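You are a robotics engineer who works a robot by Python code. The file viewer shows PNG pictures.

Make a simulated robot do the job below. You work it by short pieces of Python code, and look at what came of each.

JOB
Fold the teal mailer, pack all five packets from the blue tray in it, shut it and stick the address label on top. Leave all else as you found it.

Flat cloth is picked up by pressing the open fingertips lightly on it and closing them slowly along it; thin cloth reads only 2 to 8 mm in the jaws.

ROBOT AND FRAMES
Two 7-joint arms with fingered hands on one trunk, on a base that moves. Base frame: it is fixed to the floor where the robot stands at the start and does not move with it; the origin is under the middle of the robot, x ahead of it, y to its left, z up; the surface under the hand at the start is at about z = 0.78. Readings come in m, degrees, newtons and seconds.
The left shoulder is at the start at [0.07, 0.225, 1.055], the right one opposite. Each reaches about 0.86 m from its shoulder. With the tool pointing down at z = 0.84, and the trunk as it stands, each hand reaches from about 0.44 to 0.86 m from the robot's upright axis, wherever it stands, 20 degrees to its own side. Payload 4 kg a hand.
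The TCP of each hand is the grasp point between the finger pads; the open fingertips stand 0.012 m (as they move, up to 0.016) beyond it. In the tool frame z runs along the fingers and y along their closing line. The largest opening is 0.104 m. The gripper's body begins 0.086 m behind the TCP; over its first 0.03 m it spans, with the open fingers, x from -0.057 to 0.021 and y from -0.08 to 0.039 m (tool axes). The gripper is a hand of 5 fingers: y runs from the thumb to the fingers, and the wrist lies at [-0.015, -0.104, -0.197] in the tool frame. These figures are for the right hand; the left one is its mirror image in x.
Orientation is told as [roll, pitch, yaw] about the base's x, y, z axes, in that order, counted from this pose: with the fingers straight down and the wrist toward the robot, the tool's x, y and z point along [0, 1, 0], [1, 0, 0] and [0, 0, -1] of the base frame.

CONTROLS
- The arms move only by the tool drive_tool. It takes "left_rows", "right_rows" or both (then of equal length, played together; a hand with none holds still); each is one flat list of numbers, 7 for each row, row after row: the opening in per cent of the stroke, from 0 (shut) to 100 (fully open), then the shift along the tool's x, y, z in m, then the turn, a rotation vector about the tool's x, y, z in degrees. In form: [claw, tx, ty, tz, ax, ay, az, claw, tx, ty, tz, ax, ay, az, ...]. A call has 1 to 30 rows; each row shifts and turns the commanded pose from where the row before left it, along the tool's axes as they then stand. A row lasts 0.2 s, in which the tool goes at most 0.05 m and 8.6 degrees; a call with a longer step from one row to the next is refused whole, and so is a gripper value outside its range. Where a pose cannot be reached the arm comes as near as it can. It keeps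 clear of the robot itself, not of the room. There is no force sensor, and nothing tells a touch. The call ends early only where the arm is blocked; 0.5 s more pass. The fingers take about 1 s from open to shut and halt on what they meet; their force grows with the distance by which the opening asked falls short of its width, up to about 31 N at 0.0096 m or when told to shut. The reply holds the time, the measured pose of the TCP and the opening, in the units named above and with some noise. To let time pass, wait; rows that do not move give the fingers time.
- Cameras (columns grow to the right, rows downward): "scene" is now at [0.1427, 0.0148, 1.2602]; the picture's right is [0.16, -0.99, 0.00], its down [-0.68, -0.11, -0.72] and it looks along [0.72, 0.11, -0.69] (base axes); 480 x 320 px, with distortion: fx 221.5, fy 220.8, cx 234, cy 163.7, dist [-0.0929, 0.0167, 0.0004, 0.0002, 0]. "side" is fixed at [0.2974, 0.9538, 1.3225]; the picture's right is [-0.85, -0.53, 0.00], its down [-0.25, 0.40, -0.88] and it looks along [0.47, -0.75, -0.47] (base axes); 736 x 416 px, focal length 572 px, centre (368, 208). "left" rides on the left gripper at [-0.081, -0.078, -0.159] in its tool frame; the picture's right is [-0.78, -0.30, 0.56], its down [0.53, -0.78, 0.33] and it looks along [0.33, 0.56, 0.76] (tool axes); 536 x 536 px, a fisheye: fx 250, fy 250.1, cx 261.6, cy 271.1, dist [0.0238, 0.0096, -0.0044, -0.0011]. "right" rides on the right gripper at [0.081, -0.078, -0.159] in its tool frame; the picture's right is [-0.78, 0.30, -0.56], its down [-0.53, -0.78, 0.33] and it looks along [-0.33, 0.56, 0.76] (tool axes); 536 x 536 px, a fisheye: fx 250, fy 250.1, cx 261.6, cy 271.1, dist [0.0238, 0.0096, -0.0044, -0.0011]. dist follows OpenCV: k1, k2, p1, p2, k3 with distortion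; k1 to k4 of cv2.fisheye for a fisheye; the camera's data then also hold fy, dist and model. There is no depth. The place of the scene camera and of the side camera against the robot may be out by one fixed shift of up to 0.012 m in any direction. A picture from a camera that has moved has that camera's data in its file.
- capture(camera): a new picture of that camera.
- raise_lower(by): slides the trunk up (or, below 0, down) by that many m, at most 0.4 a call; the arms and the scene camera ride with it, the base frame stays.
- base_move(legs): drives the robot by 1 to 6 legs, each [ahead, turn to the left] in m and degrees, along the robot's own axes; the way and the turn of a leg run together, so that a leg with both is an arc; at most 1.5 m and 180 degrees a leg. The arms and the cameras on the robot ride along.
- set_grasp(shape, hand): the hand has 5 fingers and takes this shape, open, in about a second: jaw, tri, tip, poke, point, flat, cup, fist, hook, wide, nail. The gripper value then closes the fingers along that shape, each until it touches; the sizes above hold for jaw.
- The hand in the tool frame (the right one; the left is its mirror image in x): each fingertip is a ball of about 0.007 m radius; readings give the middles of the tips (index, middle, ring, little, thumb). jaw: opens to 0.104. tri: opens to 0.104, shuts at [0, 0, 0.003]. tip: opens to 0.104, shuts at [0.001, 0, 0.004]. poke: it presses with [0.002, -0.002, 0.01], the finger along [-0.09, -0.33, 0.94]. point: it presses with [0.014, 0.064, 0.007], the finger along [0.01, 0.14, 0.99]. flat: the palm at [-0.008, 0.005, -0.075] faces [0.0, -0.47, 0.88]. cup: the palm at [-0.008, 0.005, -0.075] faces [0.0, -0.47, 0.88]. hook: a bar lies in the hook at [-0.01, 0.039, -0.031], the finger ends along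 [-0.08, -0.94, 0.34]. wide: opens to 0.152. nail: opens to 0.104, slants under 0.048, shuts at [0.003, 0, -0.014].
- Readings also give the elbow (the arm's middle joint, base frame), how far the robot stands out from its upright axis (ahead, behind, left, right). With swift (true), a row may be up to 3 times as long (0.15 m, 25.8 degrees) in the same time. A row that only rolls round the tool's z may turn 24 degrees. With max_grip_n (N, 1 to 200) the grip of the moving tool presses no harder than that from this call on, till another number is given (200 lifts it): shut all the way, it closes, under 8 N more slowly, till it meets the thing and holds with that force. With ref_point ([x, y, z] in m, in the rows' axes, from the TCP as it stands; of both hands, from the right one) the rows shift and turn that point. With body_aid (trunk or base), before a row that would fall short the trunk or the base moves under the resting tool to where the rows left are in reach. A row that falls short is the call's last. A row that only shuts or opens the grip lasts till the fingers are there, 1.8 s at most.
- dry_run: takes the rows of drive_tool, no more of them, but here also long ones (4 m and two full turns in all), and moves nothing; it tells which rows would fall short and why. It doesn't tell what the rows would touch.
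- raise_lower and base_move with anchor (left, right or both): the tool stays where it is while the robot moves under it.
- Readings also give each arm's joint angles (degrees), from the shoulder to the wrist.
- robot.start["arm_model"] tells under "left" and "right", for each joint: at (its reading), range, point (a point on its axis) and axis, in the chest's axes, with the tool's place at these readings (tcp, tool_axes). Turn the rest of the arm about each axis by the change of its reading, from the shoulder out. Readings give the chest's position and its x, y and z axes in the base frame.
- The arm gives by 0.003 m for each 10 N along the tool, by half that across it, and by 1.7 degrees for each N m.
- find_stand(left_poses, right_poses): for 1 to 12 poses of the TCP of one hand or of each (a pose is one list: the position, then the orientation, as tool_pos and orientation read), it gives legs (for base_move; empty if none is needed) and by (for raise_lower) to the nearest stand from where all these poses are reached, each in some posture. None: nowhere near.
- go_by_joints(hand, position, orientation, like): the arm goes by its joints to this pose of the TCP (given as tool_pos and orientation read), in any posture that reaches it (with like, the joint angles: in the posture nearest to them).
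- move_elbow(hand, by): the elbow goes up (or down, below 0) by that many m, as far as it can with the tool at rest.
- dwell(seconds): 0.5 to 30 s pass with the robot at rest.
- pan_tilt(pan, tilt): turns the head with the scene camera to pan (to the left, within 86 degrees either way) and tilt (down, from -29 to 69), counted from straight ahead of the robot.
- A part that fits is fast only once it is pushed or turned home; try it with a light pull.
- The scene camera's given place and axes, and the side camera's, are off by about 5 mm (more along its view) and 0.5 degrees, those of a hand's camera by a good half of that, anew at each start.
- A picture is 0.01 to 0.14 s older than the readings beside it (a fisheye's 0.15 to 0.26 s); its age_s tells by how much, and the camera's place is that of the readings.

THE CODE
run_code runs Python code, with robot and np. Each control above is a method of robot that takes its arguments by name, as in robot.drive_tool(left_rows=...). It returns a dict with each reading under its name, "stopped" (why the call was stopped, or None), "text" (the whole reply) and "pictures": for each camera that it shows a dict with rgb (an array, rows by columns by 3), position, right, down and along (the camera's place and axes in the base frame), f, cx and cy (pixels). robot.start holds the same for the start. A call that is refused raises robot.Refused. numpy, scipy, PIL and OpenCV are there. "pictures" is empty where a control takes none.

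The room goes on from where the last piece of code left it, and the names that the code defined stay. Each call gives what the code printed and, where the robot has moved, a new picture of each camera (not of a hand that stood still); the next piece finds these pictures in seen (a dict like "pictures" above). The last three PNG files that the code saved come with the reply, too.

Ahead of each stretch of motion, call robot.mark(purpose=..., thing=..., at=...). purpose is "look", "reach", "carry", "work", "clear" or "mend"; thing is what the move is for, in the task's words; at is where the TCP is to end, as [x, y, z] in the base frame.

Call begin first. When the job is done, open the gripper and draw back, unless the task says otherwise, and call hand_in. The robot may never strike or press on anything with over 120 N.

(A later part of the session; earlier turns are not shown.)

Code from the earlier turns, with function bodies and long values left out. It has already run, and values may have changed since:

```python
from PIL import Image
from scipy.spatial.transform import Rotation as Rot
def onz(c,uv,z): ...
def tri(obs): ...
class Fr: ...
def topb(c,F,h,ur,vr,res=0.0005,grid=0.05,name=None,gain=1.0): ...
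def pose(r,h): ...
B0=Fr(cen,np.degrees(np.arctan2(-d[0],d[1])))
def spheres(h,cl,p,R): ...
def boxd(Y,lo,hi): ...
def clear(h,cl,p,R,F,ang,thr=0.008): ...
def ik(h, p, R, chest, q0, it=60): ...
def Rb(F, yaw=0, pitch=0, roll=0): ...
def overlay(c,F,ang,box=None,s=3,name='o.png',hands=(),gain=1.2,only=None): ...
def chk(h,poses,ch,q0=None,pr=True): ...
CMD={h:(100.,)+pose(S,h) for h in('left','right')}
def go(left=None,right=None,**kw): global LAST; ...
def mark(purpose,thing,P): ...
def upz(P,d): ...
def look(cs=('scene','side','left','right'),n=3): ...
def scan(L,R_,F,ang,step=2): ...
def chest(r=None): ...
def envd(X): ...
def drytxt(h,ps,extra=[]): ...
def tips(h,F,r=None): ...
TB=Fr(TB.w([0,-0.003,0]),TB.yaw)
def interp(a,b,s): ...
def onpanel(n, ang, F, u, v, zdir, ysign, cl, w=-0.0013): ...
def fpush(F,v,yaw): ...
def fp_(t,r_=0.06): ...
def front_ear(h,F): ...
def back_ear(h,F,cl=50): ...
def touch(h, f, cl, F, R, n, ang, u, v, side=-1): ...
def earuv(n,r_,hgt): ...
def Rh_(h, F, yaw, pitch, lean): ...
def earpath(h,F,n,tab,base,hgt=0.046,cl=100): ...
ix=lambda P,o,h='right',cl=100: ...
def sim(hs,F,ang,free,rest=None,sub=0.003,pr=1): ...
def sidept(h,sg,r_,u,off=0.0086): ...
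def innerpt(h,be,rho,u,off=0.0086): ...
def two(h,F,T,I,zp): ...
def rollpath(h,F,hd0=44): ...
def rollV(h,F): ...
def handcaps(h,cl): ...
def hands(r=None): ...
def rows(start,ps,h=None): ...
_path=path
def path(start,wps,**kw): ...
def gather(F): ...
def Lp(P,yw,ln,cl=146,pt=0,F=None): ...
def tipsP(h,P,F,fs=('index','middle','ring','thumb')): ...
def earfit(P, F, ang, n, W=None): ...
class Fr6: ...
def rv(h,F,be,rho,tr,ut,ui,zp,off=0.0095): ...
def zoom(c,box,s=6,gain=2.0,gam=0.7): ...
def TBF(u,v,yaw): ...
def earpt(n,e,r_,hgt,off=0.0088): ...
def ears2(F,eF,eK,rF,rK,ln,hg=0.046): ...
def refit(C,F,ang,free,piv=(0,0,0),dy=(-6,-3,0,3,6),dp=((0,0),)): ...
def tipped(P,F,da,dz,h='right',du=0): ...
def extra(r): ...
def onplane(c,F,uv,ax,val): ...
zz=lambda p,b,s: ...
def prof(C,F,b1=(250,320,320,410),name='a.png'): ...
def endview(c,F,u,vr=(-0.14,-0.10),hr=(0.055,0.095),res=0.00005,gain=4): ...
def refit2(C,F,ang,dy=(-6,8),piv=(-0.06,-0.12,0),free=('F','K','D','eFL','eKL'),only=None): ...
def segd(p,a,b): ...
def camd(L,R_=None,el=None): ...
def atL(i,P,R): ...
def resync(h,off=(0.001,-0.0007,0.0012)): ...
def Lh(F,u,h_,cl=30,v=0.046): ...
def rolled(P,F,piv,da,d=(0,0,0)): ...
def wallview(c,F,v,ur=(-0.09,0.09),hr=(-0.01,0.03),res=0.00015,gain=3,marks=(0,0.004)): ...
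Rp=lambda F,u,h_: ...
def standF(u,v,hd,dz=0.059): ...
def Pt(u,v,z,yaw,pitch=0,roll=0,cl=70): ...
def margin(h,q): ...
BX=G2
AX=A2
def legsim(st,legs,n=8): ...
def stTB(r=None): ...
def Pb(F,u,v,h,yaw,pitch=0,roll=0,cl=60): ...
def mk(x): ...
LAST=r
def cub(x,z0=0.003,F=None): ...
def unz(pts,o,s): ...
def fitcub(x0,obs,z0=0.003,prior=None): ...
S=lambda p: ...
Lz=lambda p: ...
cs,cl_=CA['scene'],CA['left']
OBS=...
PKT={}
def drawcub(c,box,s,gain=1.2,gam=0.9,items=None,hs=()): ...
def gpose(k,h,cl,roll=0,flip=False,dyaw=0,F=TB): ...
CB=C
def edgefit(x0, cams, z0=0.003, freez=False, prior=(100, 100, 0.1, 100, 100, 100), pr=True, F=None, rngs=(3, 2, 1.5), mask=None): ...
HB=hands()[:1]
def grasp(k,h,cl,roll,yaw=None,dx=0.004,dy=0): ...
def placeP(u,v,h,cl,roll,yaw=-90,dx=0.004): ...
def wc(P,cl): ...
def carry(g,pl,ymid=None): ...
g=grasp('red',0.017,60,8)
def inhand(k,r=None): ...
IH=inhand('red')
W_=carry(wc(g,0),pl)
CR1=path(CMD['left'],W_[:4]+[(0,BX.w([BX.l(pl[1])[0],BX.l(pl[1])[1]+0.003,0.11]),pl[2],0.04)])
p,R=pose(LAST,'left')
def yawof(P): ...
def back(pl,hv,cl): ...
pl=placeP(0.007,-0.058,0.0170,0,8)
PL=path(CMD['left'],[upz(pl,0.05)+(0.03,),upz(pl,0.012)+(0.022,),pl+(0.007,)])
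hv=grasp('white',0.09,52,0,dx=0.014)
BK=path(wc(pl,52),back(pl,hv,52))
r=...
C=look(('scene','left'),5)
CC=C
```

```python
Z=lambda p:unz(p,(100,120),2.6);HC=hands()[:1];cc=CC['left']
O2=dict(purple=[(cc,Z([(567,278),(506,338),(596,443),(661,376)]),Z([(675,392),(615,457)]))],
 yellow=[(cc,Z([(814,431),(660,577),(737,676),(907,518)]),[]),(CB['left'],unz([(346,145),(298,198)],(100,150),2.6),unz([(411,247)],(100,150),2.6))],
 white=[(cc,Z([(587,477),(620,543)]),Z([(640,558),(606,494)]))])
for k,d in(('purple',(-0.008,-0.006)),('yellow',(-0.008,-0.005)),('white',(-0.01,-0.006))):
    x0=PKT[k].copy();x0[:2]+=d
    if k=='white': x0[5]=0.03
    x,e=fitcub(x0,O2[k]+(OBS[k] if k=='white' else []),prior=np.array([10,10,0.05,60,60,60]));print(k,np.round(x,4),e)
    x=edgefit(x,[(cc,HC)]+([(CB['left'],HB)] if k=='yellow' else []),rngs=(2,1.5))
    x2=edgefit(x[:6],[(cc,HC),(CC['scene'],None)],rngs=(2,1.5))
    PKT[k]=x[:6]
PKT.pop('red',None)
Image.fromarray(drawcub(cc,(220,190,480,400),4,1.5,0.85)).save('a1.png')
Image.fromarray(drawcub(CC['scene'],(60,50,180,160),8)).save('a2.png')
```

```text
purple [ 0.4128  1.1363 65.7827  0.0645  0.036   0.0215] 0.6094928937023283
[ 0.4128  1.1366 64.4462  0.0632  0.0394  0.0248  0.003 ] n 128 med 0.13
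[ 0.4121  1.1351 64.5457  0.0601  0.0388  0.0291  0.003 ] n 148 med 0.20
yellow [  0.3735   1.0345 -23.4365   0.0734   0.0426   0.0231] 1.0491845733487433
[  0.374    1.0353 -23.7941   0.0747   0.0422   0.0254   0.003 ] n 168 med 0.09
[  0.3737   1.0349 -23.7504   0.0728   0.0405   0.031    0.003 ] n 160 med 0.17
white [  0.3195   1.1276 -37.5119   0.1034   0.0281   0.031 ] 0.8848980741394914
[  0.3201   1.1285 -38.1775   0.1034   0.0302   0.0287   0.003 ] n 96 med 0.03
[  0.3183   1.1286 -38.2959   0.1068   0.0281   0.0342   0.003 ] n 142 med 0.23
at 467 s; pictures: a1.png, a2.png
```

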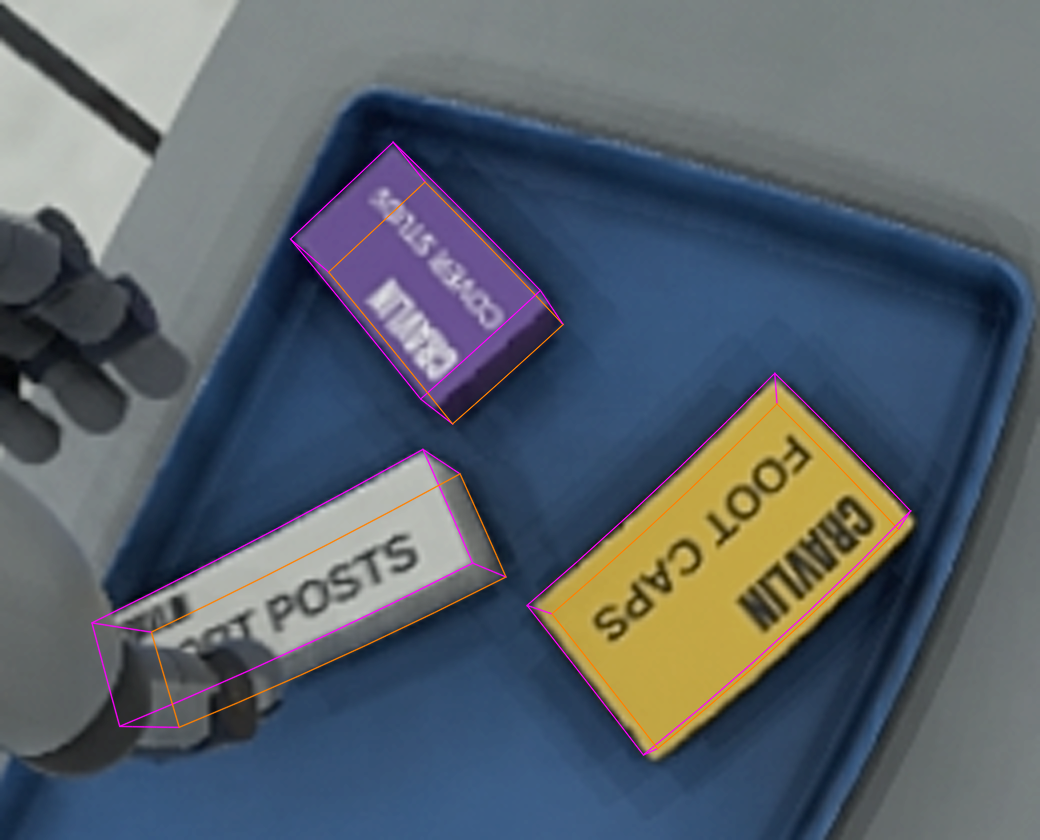

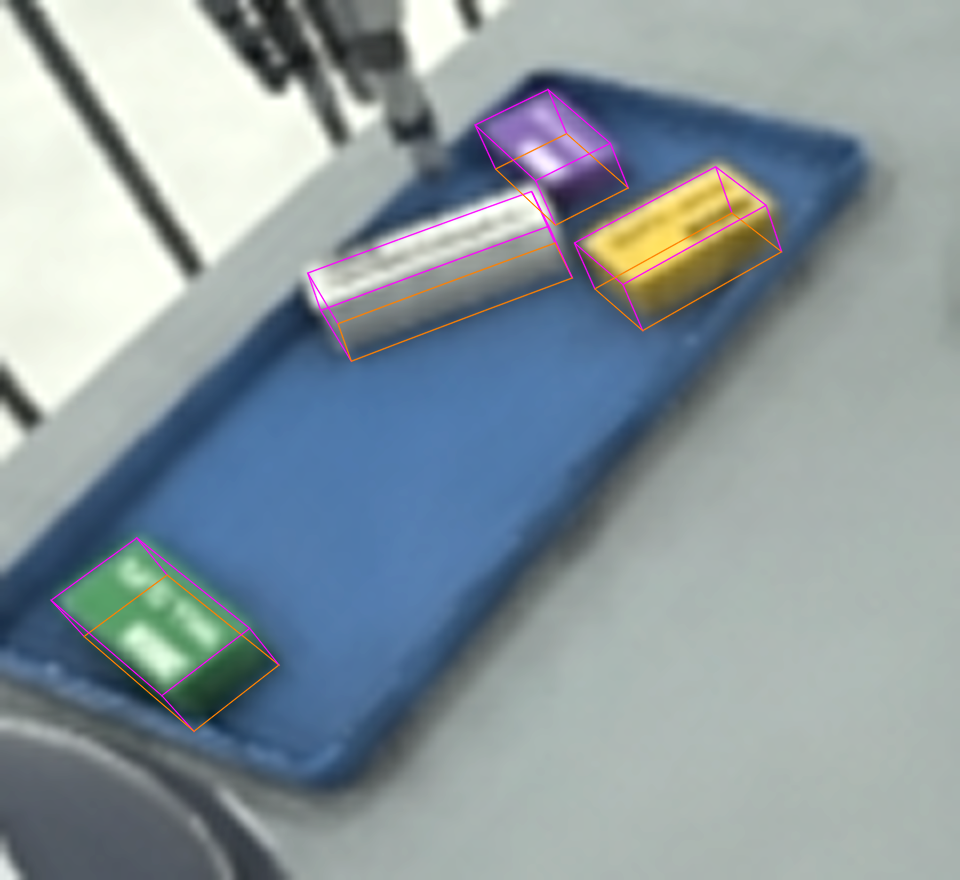

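```python
PKT['white']=np.array([0.3192,1.1287,-38.1,0.106,0.029,0.030]);PKT['yellow'][3:]=[0.074,0.042,0.026];PKT['purple'][3:]=[0.062,0.039,0.025]
xr=edgefit([0.010,-0.058,0,0.09,0.042,0.021],[(CC['scene'],None)],z0=0,F=BX,prior=(10,10,0.02,3000,3000,3000))
g=grasp('white',0.0225,44,0,dx=0.012);pl=placeP(0.012,0.008,0.0218,0,0,dx=0.012)
DN=path(CMD['left'],[upz(g,0.025)+(0.025,),g+(0.01,)])
CR=path(wc(g,0),carry(wc(g,0),pl))
print(len(DN),len(CR),drytxt('left',DN+CR))
scan([wc(P,38) for P in CR[-12:]],None,BX,AX,2);print(min(envd(spheres('left',*P)[0])['card'].min() for P in CR))
mark('reach','white packet',g)
r=go(left=DN)
r=go(left=[wc(g,0)],max_grip_n=10)
C=look(('left',),2)
print(tips('left',TB))
Image.fromarray(drawcub(C['left'],(150,170,430,450),3,1.5,0.85)).save('a1.png')
```

```text
[ 0.0096 -0.0531  0.1836  0.09    0.0422  0.0211  0.    ] n 73 med 0.22
5 36 every row is in reach
0 []  cam-cam 486
2 []  palm-cam 414
4 []  palm-cam 359
6 []  palm-cam 346
8 []  palm-cam 357
10 []  cam-cam 364
11 ['base:middleT 8']  cam-cam 364
0.052313473148902584
t 468.3 rows 5
left pos [0.6927 0.8665 0.8022] err mm [-0.2 -2.1 -0.3] rot 0.4 w 0.0463 q [ 72.  90. -94.  70.  62. -48.  65.] elb [0.3633, 0.6741, 1.1062]
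right pos [ 0.3952 -0.4662  0.9214] err mm [ 1.5 -2.   1.7] rot 0.5 w 0.0838 q [-48.  14.  81. 141.  51. -61.  12.] elb [0.0515, -0.1799, 0.9018]
t 469.6 rows 1
left pos [0.6928 0.8666 0.802 ] err mm [-0.1 -2.  -0.5] rot 0.4 w 0.0266 q [ 72.  90. -94.  70.  62. -48.  64.] elb [0.3633, 0.6741, 1.1062]
right pos [ 0.3952 -0.4662  0.9214] err mm [ 1.5 -2.   1.7] rot 0.5 w 0.0838 q [-48.  14.  81. 141.  51. -61.  12.] elb [0.0515, -0.1799, 0.9018]
[[0.344  1.131  0.0177]
 [0.3316 1.1397 0.0182]
 [0.3171 1.1507 0.0218]
 [0.3048 1.1583 0.0342]
 [0.3141 1.1    0.0194]]
at 470 s; pictures: scene, left, side, a1.png
```

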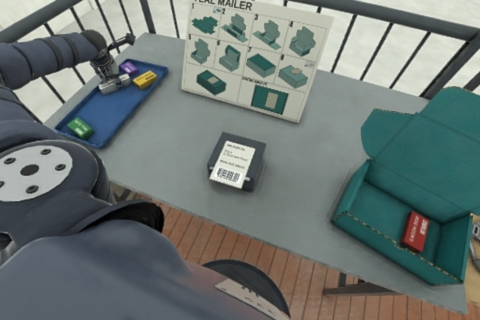

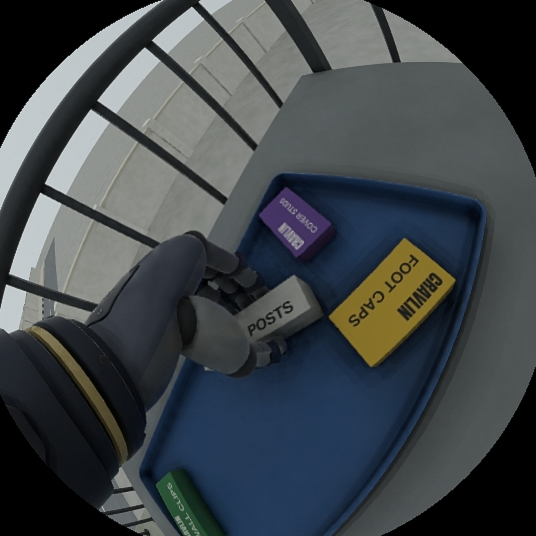

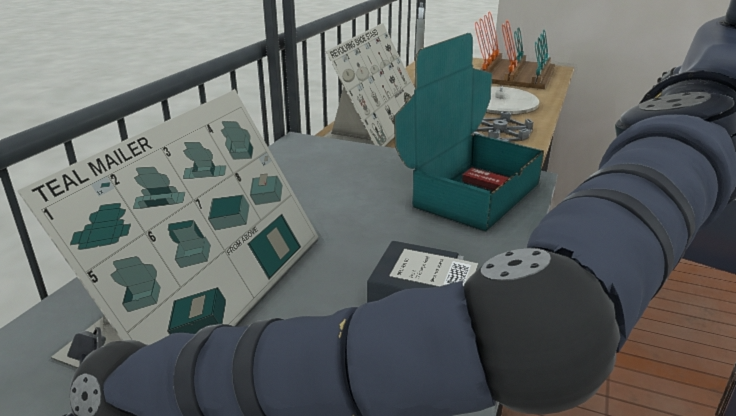

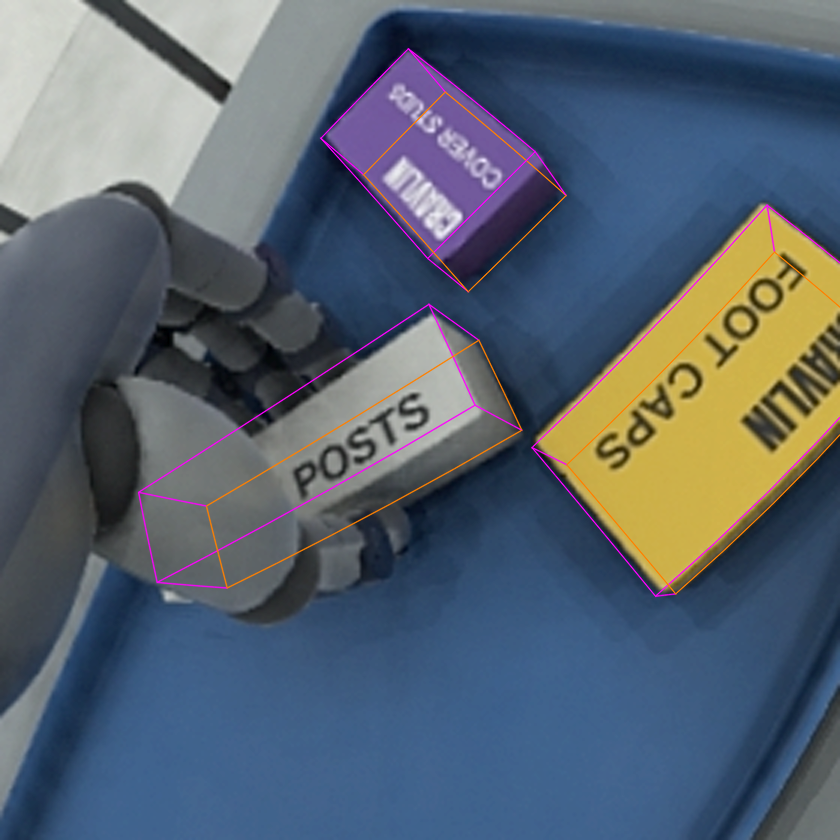

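```python
CG=C;HG=hands()[:1]
for k in('purple','yellow'): edgefit(PKT[k],[(CG['left'],HG),(cc,HC)],rngs=(2,1.5),freez=True)
def tobox(name,g,pl,wmin,vtop=0.11):
    b=BX.l(pl[1]);W_=carry(wc(g,0),pl)
    CR1=path(CMD['left'],W_[:4]+[(0,BX.w([b[0],b[1]+0.003,vtop]),pl[2],0.04)])
    PL=path(CR1[-1],[upz(wc(pl,0),max(0.02,(vtop-b[2])*0.5))+(0.03,),upz(wc(pl,0),0.010)+(0.022,),wc(pl,0)+(0.006,)])
    return CR1,PL
pl=placeP(0.012,0.010,0.0210,0,0,dx=0.012)
CR1,PL=tobox('white',g,pl,0.02);print(len(CR1),len(PL))
gy=grasp('yellow',0.021,55,0,dx=-0.003);print(tipsP('left',gy,TB))
hv=upz(wc(gy,58),0.06)
BK=path(wc(pl,37),back(pl,hv,37));print(len(BK),min(envd(spheres('left',*P)[0])['card'].min() for P in BK))
mark('carry','white packet',pl)
r=go(left=CR1)
CH=look(('left',),1)
if not r['stopped'] and r['left_width']>0.02:
    r=go(left=PL)
    if not r['stopped']:
        mark('clear','white packet',upz(pl,0.09));r=go(left=[wc(pl,37)])
        r=go(left=BK[:5]);CI=look(('left',),1);HI=hands()[:1]
        mark('reach','yellow packet',gy);r=go(left=BK[5:])
C=look(('scene','left'),4);PKT.pop('white',None)
Image.fromarray(drawcub(C['left'],(150,170,430,450),3,1.5,0.85,hs=hands()[:1])).save('a1.png')
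Image.fromarray(overlay(CI['left'],BX,AX,(0,0,536,536),1.6,None,(),1.6)).save('a2.png')
```

```text
[ 0.4127  1.1357 64.5691  0.064   0.0387  0.0223  0.0061] n 267 med 0.24
[  0.3742   1.0347 -23.8256   0.0728   0.0419   0.0262   0.0047] n 285 med 0.21
31 5
[[0.3911 1.0666 0.0176]
 [0.3755 1.0735 0.017 ]
 [0.3604 1.0813 0.021 ]
 [0.3566 1.0032 0.0186]]
29 -0.005492412017334969
t 476.9 rows 31
left pos [ 0.6899 -0.0737  0.8983] err mm [ 3.4 -2.5  5.5] rot 0.3 w 0.0241 q [ 84.   5. -85.  84.  92. -58. -15.] elb [0.6504, 0.3342, 1.0784]
right pos [ 0.396  -0.4669  0.9219] err mm [ 2.3 -2.7  2.2] rot 0.3 w 0.0838 q [-48.  14.  81. 141.  51. -61.  12.] elb [0.0503, -0.1825, 0.8995]
t 478.4 rows 5
left pos [ 0.688  -0.0764  0.8025] err mm [ 1.7 -2.2  1.5] rot 0.4 w 0.024 q [ 75.   4. -90.  80.  87. -50. -18.] elb [0.6408, 0.3305, 1.0248]
right pos [ 0.3963 -0.466   0.9217] err mm [ 2.6 -1.8  2. ] rot 0.4 w 0.0838 q [-48.  14.  81. 141.  51. -61.  12.] elb [0.0521, -0.1812, 0.9007]
t 479.6 rows 1
left pos [ 0.6879 -0.076   0.8027] err mm [ 1.6 -1.8  1.7] rot 0.4 w 0.038 q [ 75.   4. -90.  80.  87. -50. -18.] elb [0.6408, 0.3305, 1.0248]
right pos [ 0.3962 -0.466   0.9217] err mm [ 2.5 -1.8  2. ] rot 0.4 w 0.0838 q [-48.  14.  81. 141.  51. -61.  12.] elb [0.0521, -0.1812, 0.9007]
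t 481.7 rows 5
left pos [ 0.6917 -0.0204  0.9122] err mm [1.2 0.1 2.1] rot 0.2 w 0.038 q [ 84.  15. -85.  94.  90. -57.  -7.] elb [0.6499, 0.3918, 1.0887]
right pos [ 0.3963 -0.4663  0.9215] err mm [ 2.6 -2.1  1.8] rot 0.3 w 0.0838 q [-48.  13.  80. 140.  51. -60.  12.] elb [0.0505, -0.1801, 0.9031]
t 487.6 rows 24
left pos [0.7513 0.7886 0.8616] err mm [ 0.8 -4.5  0.6] rot 0.3 w 0.0596 q [ 75.  82. -83.  78.  53. -75.  84.] elb [0.4064, 0.6694, 1.1024]
right pos [ 0.3961 -0.4659  0.9219] err mm [ 2.4 -1.7  2.2] rot 0.4 w 0.0838 q [-48.  13.  80. 140.  50. -60.  12.] elb [0.0505, -0.1801, 0.9031]
at 488 s; pictures: scene, left, side, a1.png, a2.png
```

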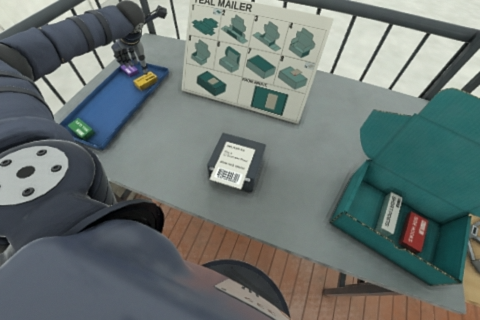

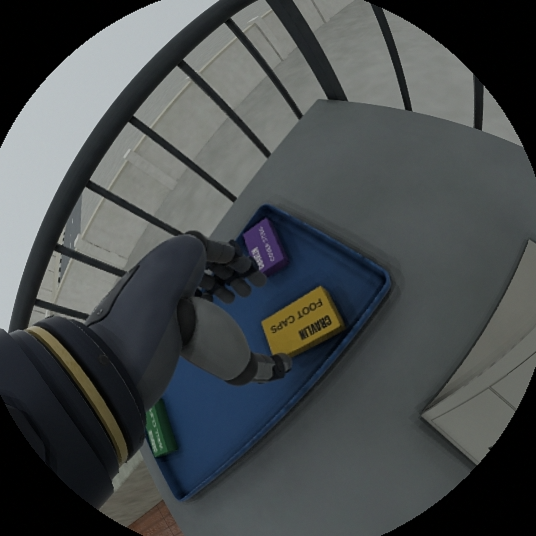

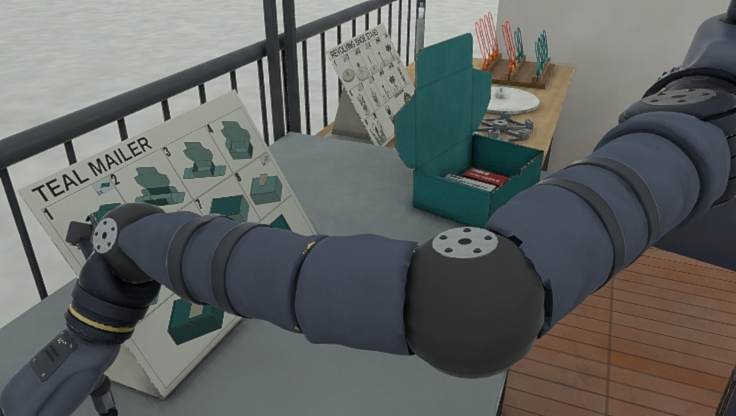

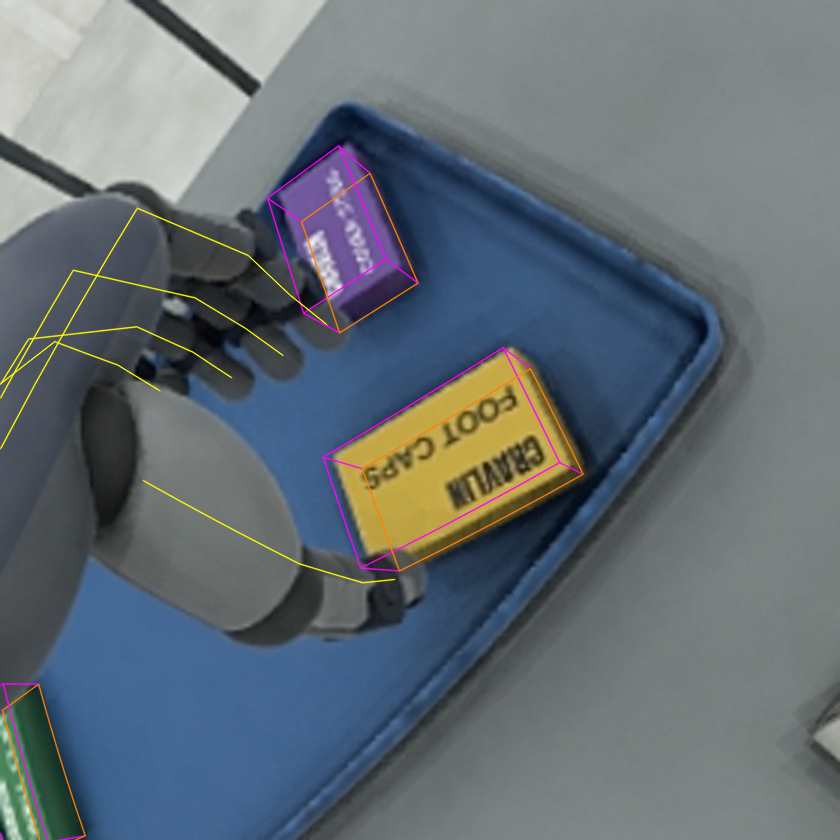

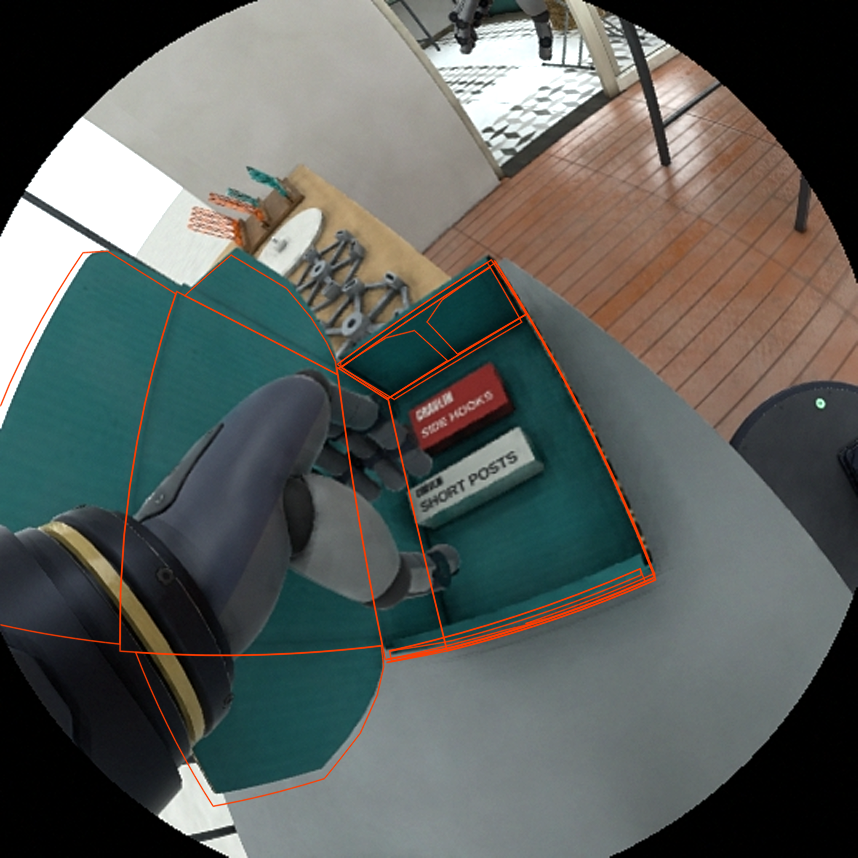

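```python
CJ=C;HJ=hands()[:1]
x=edgefit(PKT['yellow'],[(CJ['left'],HJ)],rngs=(3,2,1.5),prior=(30,30,0.05,3000,3000,3000))
xp=edgefit(PKT['purple'],[(CJ['left'],HJ)],rngs=(3,2,1.5),prior=(30,30,0.05,3000,3000,3000))
print(LAST['robot x, y, heading'],LAST['chest position'],LAST['chest axes'])
# rim height from the far right corner in two views
ims=[topb(c,TB,0.02,(0.30,0.48),(0.96,1.08),0.00025,0.02,None,1.7) for c in(CJ['left'],CG['left'],CB['left'])]
Image.fromarray(np.hstack(ims)).save('a1.png')
Image.fromarray(topb(CI['left'],BX,0.022,(-0.1,0.1),(-0.14,0.14),0.0003,0.02,None,2.0)).save('a2.png')
```

```text
[  0.3757   1.0332 -23.6782   0.074    0.0436   0.0261   0.003 ] n 123 med 0.03
[ 0.4145  1.1362 64.2347  0.0617  0.039   0.0242  0.003 ] n 60 med 0.14
[0.2345, 0.1292, -4.2] [0.2361, 0.128, 1.1174] [[0.9974, -0.072, 0.0001], [0.072, 0.9974, 0.0], [-0.0001, 0.0, 1.0]]
at 488 s; pictures: a1.png, a2.png
```

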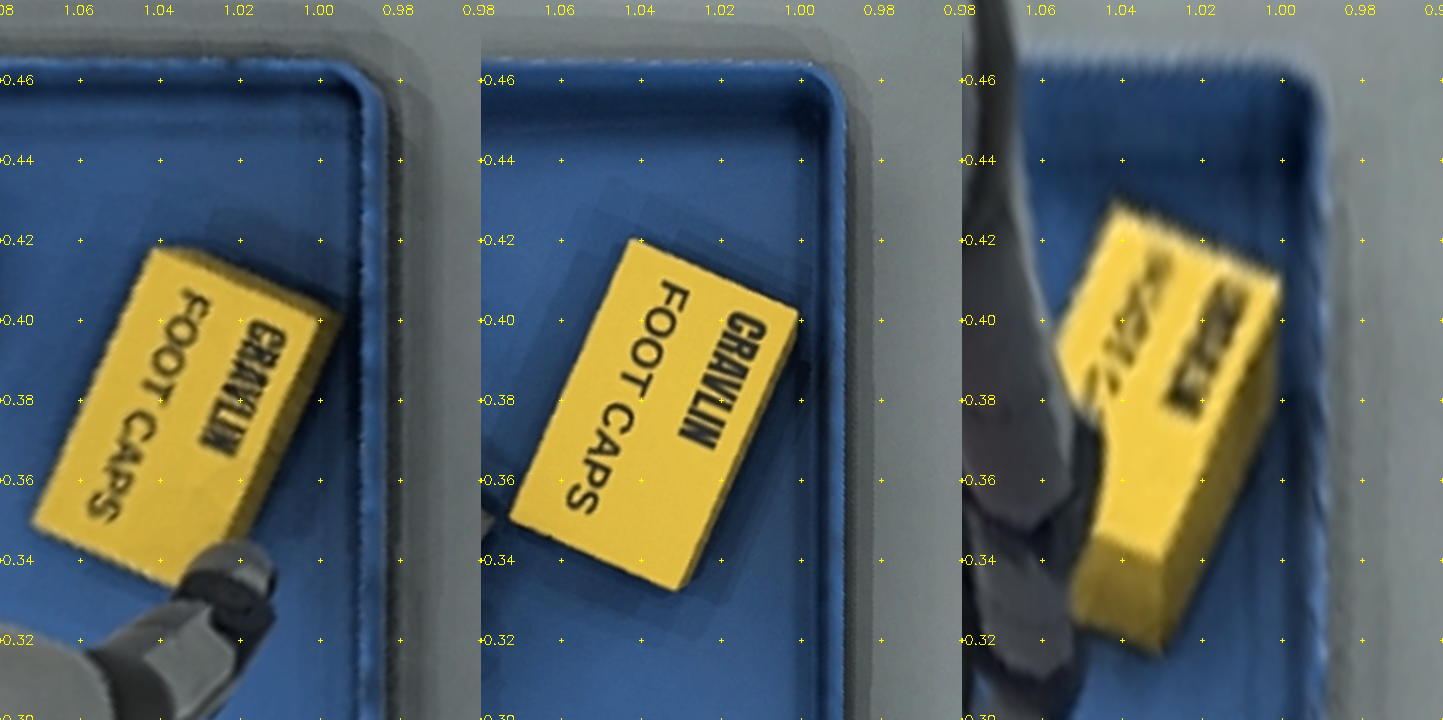

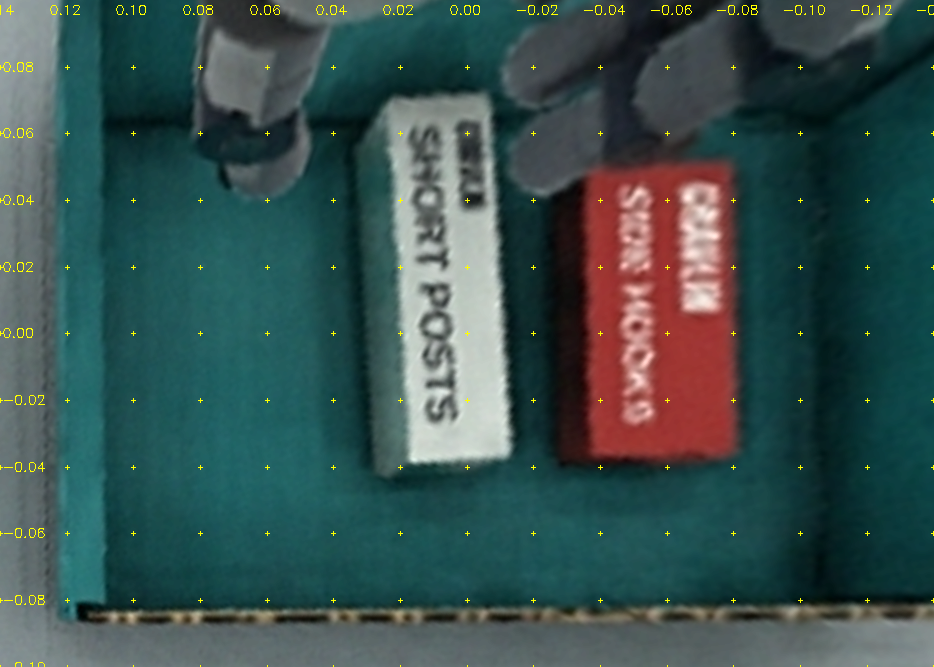

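```python
PKT['yellow']=np.array([0.3746,1.0352,-23.75,0.074,0.0425,0.026])
g=grasp('yellow',0.0215,52,0,dx=-0.005,dy=0.001);print(tipsP('left',g,TB))
DN=path(CMD['left'],[upz(g,0.025)+(0.022,),g+(0.009,)])
mark('reach','yellow packet',g)
r=go(left=DN)
print(tips('left',TB))
if not r['stopped']: r=go(left=[wc(g,0)],max_grip_n=10)
C=look(('left',),2)
print(tips('left',TB))
Image.fromarray(drawcub(C['left'],(150,170,430,450),3,1.5,0.85)).save('a1.png')
```

```text
[[0.3896 1.0669 0.018 ]
 [0.3741 1.0737 0.0175]
 [0.3589 1.0815 0.0215]
 [0.3564 1.0063 0.019 ]]
t 489.3 rows 5
left pos [0.7512 0.7934 0.801 ] err mm [ 1.8 -1.2 -0.5] rot 0.3 w 0.054 q [ 68.  80. -85.  74.  52. -67.  88.] elb [0.4179, 0.6615, 1.0868]
right pos [ 0.3962 -0.4657  0.9219] err mm [ 2.5 -1.5  2.2] rot 0.4 w 0.0838 q [-48.  13.  80. 140.  50. -60.  12.] elb [0.0505, -0.1801, 0.9031]
[[0.3912 1.0652 0.0163]
 [0.3762 1.0718 0.0169]
 [0.3599 1.0803 0.0213]
 [0.3486 1.0877 0.0336]
 [0.3574 1.0041 0.0178]]
t 490.4 rows 1
left pos [0.7511 0.7934 0.8012] err mm [ 1.7 -1.2 -0.3] rot 0.3 w 0.0405 q [ 68.  80. -85.  74.  52. -67.  88.] elb [0.4179, 0.6615, 1.0868]
right pos [ 0.3962 -0.4658  0.9219] err mm [ 2.5 -1.6  2.2] rot 0.4 w 0.0838 q [-48.  13.  80. 140.  50. -60.  12.] elb [0.0505, -0.1801, 0.9031]
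[[0.388  1.0583 0.0174]
 [0.3728 1.0667 0.0189]
 [0.3563 1.072  0.0193]
 [0.3443 1.0769 0.034 ]
 [0.3626 1.0105 0.019 ]]
at 490 s; pictures: scene, left, side, a1.png
```

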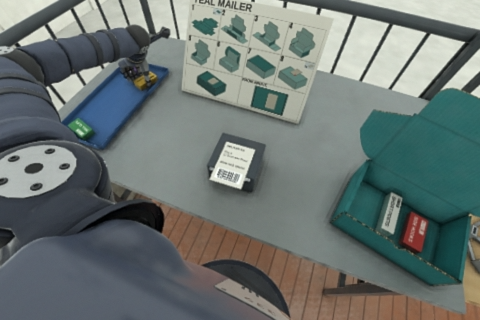

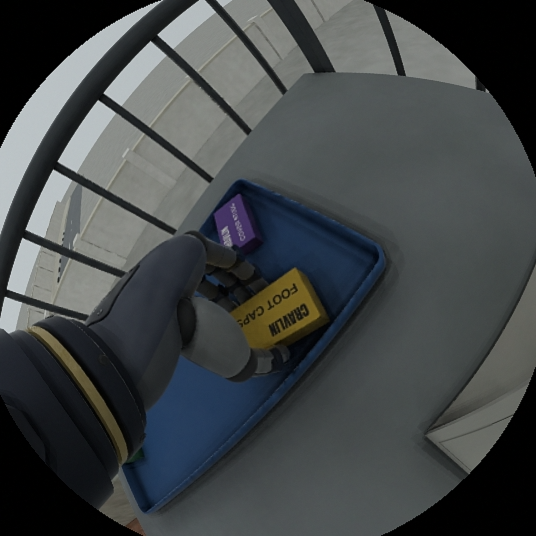

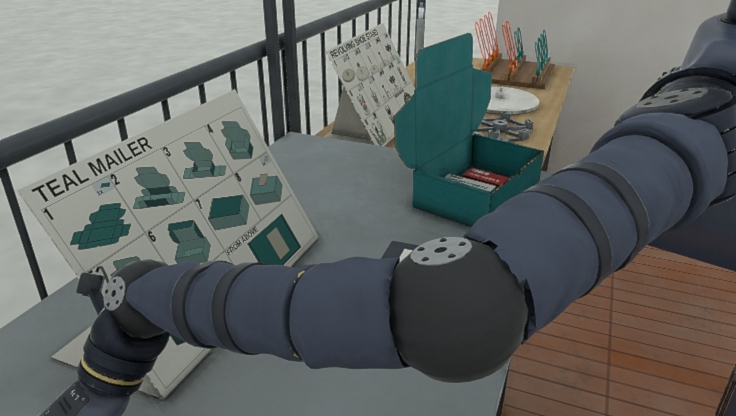

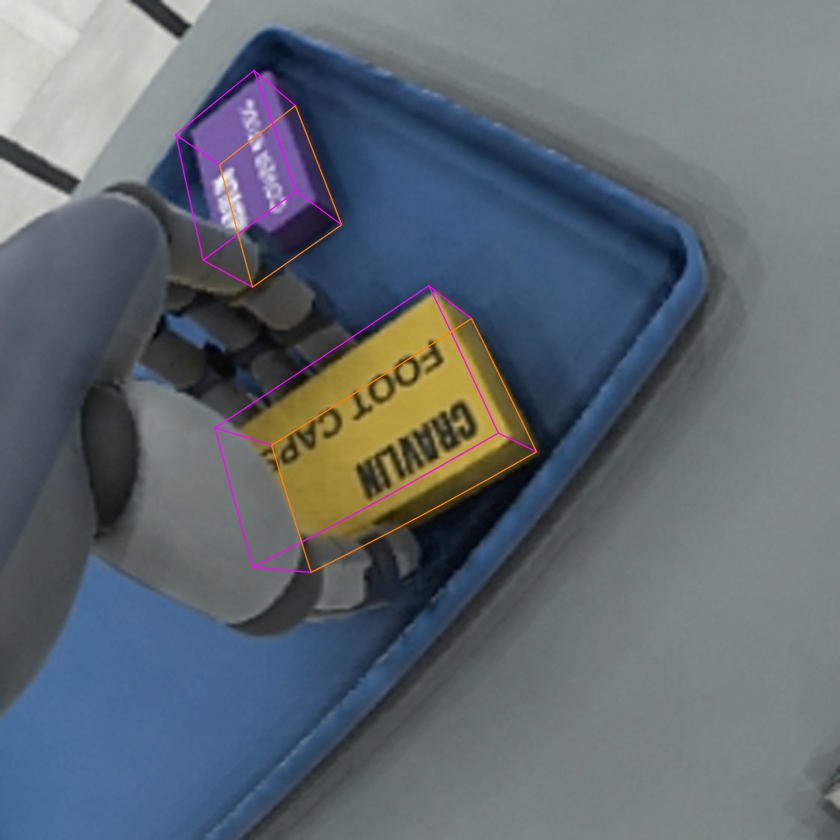

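```python
PKT['purple']=np.array([0.4130,1.1360,64.5,0.063,0.039,0.0235])
def trayd(P):
    X,r,N=spheres('left',*P);Y=TB.l(X)
    ds=[boxd(Y,[0.458,0.988,0],[0.465,1.183,0.021]),boxd(Y,[0.073,0.988,0],[0.080,1.183,0.021]),boxd(Y,[0.073,0.988,0],[0.465,0.996,0.021]),boxd(Y,[0.073,1.176,0],[0.465,1.183,0.021]),boxd(Y,[0.073,0.988,0],[0.465,1.183,0.004])]
    return ['%s %s %.0f'%(n,N[(d-r).argmin()],(d-r).min()*1000) for n,d in zip(('far','near','right','left','floor'),ds) if (d-r).min()<0.012]
qn=np.array([58,64,-34,20,101,-56,-95.])
for roll in(18,22,26,30):
  for dx,dyaw in((0.010,0),(0.014,0),(0.012,8)):
    P=grasp('purple',0.0175,52,roll,yaw=-25.5+dyaw,dx=dx)
    q,ep,er,el=ik('left',P[1],P[2],chest(),qn);Ph=upz(P,0.06);q2,ep2,er2,_=ik('left',Ph[1],Ph[2],chest(),q)
    print(roll,dx,dyaw,np.round(q),'err %.0f'%ep,trayd(P),np.round(tipsP('left',P,TB)[:,2],3))
```

```text
18 0.01 0 [ 49.  67. -36.  23. 101. -52. -79.] err 0 ['far ringT 1', 'floor indexT 1'] [0.012 0.017 0.026 0.015]
18 0.014 0 [ 45.  69. -36.  28. 102. -51. -76.] err 0 ['far ringT 2', 'floor indexT 1'] [0.012 0.017 0.026 0.015]
18 0.012 8 [ 42.  71. -39.  35.  99. -45. -61.] err 0 ['far ringT 2', 'floor indexT 1'] [0.012 0.017 0.026 0.015]
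22 0.01 0 [ 40.  72. -37.  34. 104. -45. -74.] err 0 ['far ringT 2', 'floor indexT 1'] [0.012 0.018 0.028 0.015]
22 0.014 0 [ 38.  73. -37.  37. 105. -44. -72.] err 0 ['far ringT 4', 'floor indexT 1'] [0.012 0.018 0.028 0.015]
22 0.012 8 [ 38.  75. -42.  42.  99. -39. -56.] err 0 ['far ringT 3', 'floor indexT 1'] [0.012 0.018 0.028 0.015]
26 0.01 0 [ 34.  75. -38.  42. 106. -38. -70.] err 0 ['far ringT 4', 'floor indexT 1'] [0.012 0.019 0.03  0.015]
26 0.014 0 [ 31.  75. -36.  44. 105. -38. -69.] err 0 ['far ringT 5', 'floor indexT 1'] [0.012 0.019 0.03  0.015]
26 0.012 8 [ 36.  77. -45.  48.  96. -33. -50.] err 0 ['far ringT 4', 'floor indexT 1'] [0.012 0.019 0.03  0.015]
30 0.01 0 [ 29.  77. -38.  48. 104. -32. -67.] err 0 ['far ringT 6', 'floor indexT 0'] [0.011 0.02  0.031 0.015]
30 0.014 0 [ 29.  78. -41.  49. 105. -30. -65.] err 0 ['far ringT 7', 'floor indexT 0'] [0.011 0.02  0.031 0.015]
30 0.012 8 [ 31.  78. -43.  52.  89. -29. -43.] err 0 ['far middleT 5', 'floor indexT 0'] [0.011 0.02  0.031 0.015]
at 490 s; pictures: none, as the robot has not moved
```

```python
pl=placeP(0.004,0.0700,0.0195,0,0,dx=-0.005)
CR1,PL=tobox('yellow',g,pl,0.03)
if len(CR1)>30: CR1=_path(CMD['left'],carry(wc(g,0),pl)[:4]+[CR1[-1]+(0.04,)],n=30)
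gp=grasp('purple',0.020,50,20,dx=0.014);hv=upz(wc(gp,56),0.055)
BK=path(wc(pl,45),back(pl,hv,45))
cd=lambda ps:min((lambda X,r,N:(envd(X)['card']-r).min())(*spheres('left',*P)) for P in ps)
print(len(CR1),len(PL),len(BK),cd(CR1),cd(BK));print(drytxt('left',CR1+PL+BK+[gp]))
for P in CR1[:12:2]:
    X,r_,N=spheres('left',*P);d=envd(X)['card']-r_;i=d.argmin();print(N[i],np.round(TB.l(X[i]),3),round(d[i],3))
print(clear('left',*wc(pl,45),BX,AX,0.012))
print(TB.l(B0.w([[0.26,0.265,0],[0.26,0.7,0],[0.45,0.7,0.28]])))
cs=C['scene'];print(TB.l(onz(cs,[(181,90),(298,123)],0.782)))
```

```text
30 5 26 -0.033767014209211056 -0.0013257878641718956
every row is in reach
cam [0.413 0.929 0.199] -0.003
cam [0.406 0.922 0.23 ] -0.01
cam [0.345 0.853 0.278] 0.001
palm [0.34  0.919 0.208] 0.018
palm [0.333 0.856 0.22 ] 0.023
palm [0.326 0.794 0.228] 0.031
['base:middleT 5', 'eFL:thumbP 6', 'eKL:thumbP 3', 'sL:thumbP 5', 'tL:thumbP 1', 'iL:thumbP -2', 'table:middleT 8']
[[0.3767 0.4722 0.0028]
 [0.369  0.9072 0.0028]
 [0.559  0.9105 0.2828]]
Traceback (most recent call last):
  File "code184", line 12, in <module>
    cs=C['scene'];print(TB.l(onz(cs,[(181,90),(298,123)],0.782)))
       ~^^^^^^^^^
KeyError: 'scene'
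at 490 s; pictures: scene, side
```

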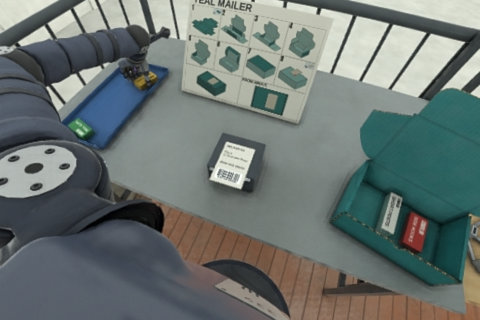

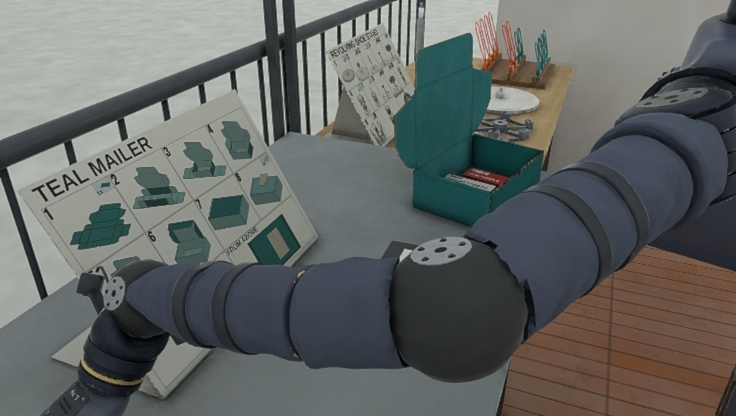

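```python
Cs=look(('scene','side'),2)
crn=[tri([(Cs['scene'],a),(Cs['side'],b)])[0] for a,b in(((181,90),(164,398)),((298,123),(318,239)),((333,17),(236,90)))]
print(np.round(TB.l(np.array(crn)),3))
CBL,CBR,CTR=crn
def cardd(X):
    e1=CBL-CBR;L1=np.linalg.norm(e1);e1=e1/L1;e2=CTR-CBR;e2=e2-e1*(e1@e2);L2=np.linalg.norm(e2);e2/=L2;n=np.cross(e1,e2);n*=np.sign(n@TB.R[:,0])
    Y=(X-CBR)@np.array([e1,e2,n]).T;return boxd(Y,[0,0,0],[L1,L2,0.15])
_envd2=envd
def envd(X):
    D=_envd2(X);D['card']=cardd(X);return D
pl=placeP(0.004,0.0690,0.0200,0,0,dx=-0.005);pl=(0,pl[1],Rb(Fr(BX.o,BX.yaw-90),0,-3,0))
CR1,PL=tobox('yellow',g,pl,0.03)
if len(CR1)>30: CR1=_path(CMD['left'],carry(wc(g,0),pl)[:4]+[CR1[-1]+(0.04,)],n=30)
BK=path(wc(pl,45),back(pl,hv,45))
print(len(CR1),len(PL),len(BK),cd(CR1),cd(BK),clear('left',*wc(pl,45),BX,AX,0.008),tipsP('left',wc(pl,45),BX))
scan(BK[:8],None,BX,AX,1)
```

```text
[[0.387 0.894 0.005]
 [0.38  0.476 0.003]
 [0.523 0.474 0.266]]
30 5 26 0.0544537741741832 0.08619023660327109 ['base:middleT 4', 'eKL:thumbP 6', 'sL:thumbP 8', 'tL:thumbP 5', 'iL:thumbP 1', 'table:middleT 7'] [[0.003  0.0388 0.0121]
 [0.02   0.0389 0.0116]
 [0.037  0.0376 0.0156]
 [0.009  0.1003 0.0163]]
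0 ['sL:thumbP 8', 'tL:thumbP 2', 'iL:thumbP 1']  palm-cam 405
1 ['tL:thumbP 5', 'iL:thumbP 5']  palm-cam 399
2 []  palm-cam 391
3 []  palm-cam 391
4 []  palm-cam 415
5 []  palm-cam 446
6 []  palm-cam 481
7 []  palm-cam 519
7 []  palm-cam 519
at 490 s; pictures: none, as the robot has not moved
```

```python
mark('carry','yellow packet',pl)
r=go(left=CR1)
CH=look(('left',),2);HH=hands()[:1]
if not r['stopped'] and r['left_width']>0.03:
    r=go(left=PL);CK=look(('left',),2);HK=hands()[:1]
    if not r['stopped']:
        mark('clear','yellow packet',upz(pl,0.09));r=go(left=[wc(pl,45)])
        r=go(left=BK[:5])
        mark('reach','purple packet',gp);r=go(left=BK[5:])
C=look(('scene','left'),4);PKT.pop('yellow',None)
Image.fromarray(drawcub(C['left'],(150,170,430,450),3,1.5,0.85,hs=hands()[:1])).save('a1.png')
Image.fromarray(np.vstack([topb(CH['left'],BX,0.079,(-0.1,0.1),(-0.15,0.15),0.0004,0.02,None,2.0),topb(CK['left'],BX,0.026,(-0.1,0.1),(-0.15,0.15),0.0004,0.02,None,2.0)])).save('a2.png')
```

```text
t 496.9 rows 30
left pos [ 0.7016 -0.0158  0.8949] err mm [ 1.5 -2.7  2.1] rot 0.4 w 0.0379 q [ 80.  13. -81.  89.  90. -64. -17.] elb [0.6487, 0.3751, 1.0638]
right pos [ 0.3963 -0.4662  0.9216] err mm [ 2.6 -2.   1.9] rot 0.4 w 0.0838 q [-48.  14.  81. 141.  51. -61.  12.] elb [0.0505, -0.1801, 0.9031]
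t 498.2 rows 5
left pos [ 0.7012 -0.0204  0.8121] err mm [ 1.3 -4.3 12.1] rot 1.7 w 0.0379 q [ 72.  12. -85.  86.  84. -56. -21.] elb [0.6343, 0.375, 1.0197]
right pos [ 0.3942 -0.4661  0.922 ] err mm [ 0.5 -1.9  2.3] rot 0.3 w 0.0838 q [-48.  13.  80. 140.  50. -60.  11.] elb [0.0503, -0.1776, 0.9049]
t 499.5 rows 1
left pos [ 0.7009 -0.0184  0.8107] err mm [ 1.  -2.3 10.7] rot 1.9 w 0.0456 q [ 72.  12. -85.  86.  84. -55. -21.] elb [0.6331, 0.3733, 1.0168]
right pos [ 0.3941 -0.4661  0.9222] err mm [ 0.4 -1.9  2.5] rot 0.4 w 0.0838 q [-48.  13.  80. 140.  50. -60.  11.] elb [0.0503, -0.1776, 0.9049]
t 501.9 rows 5
left pos [0.6992 0.0395 0.9088] err mm [ 0.5  2.8 -0.4] rot 0.3 w 0.0469 q [ 81.  22. -80.  98.  91. -64. -14.] elb [0.6397, 0.4323, 1.0706]
right pos [ 0.3954 -0.466   0.9209] err mm [ 1.7 -1.8  1.2] rot 0.5 w 0.0838 q [-48.  14.  81. 141.  51. -61.  12.] elb [0.0538, -0.18, 0.9025]
t 507.2 rows 21
left pos [0.7695 0.8827 0.8562] err mm [-0.  -2.4  1.2] rot 0.4 w 0.057 q [ 76.  80. -88.  40. 122. -45. -70.] elb [0.4198, 0.6605, 1.0969]
right pos [ 0.3951 -0.4655  0.9212] err mm [ 1.4 -1.3  1.5] rot 0.5 w 0.0838 q [-48.  14.  81. 141.  51. -61.  12.] elb [0.0514, -0.1786, 0.9018]
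at 507 s; pictures: scene, left, side, a1.png, a2.png
```

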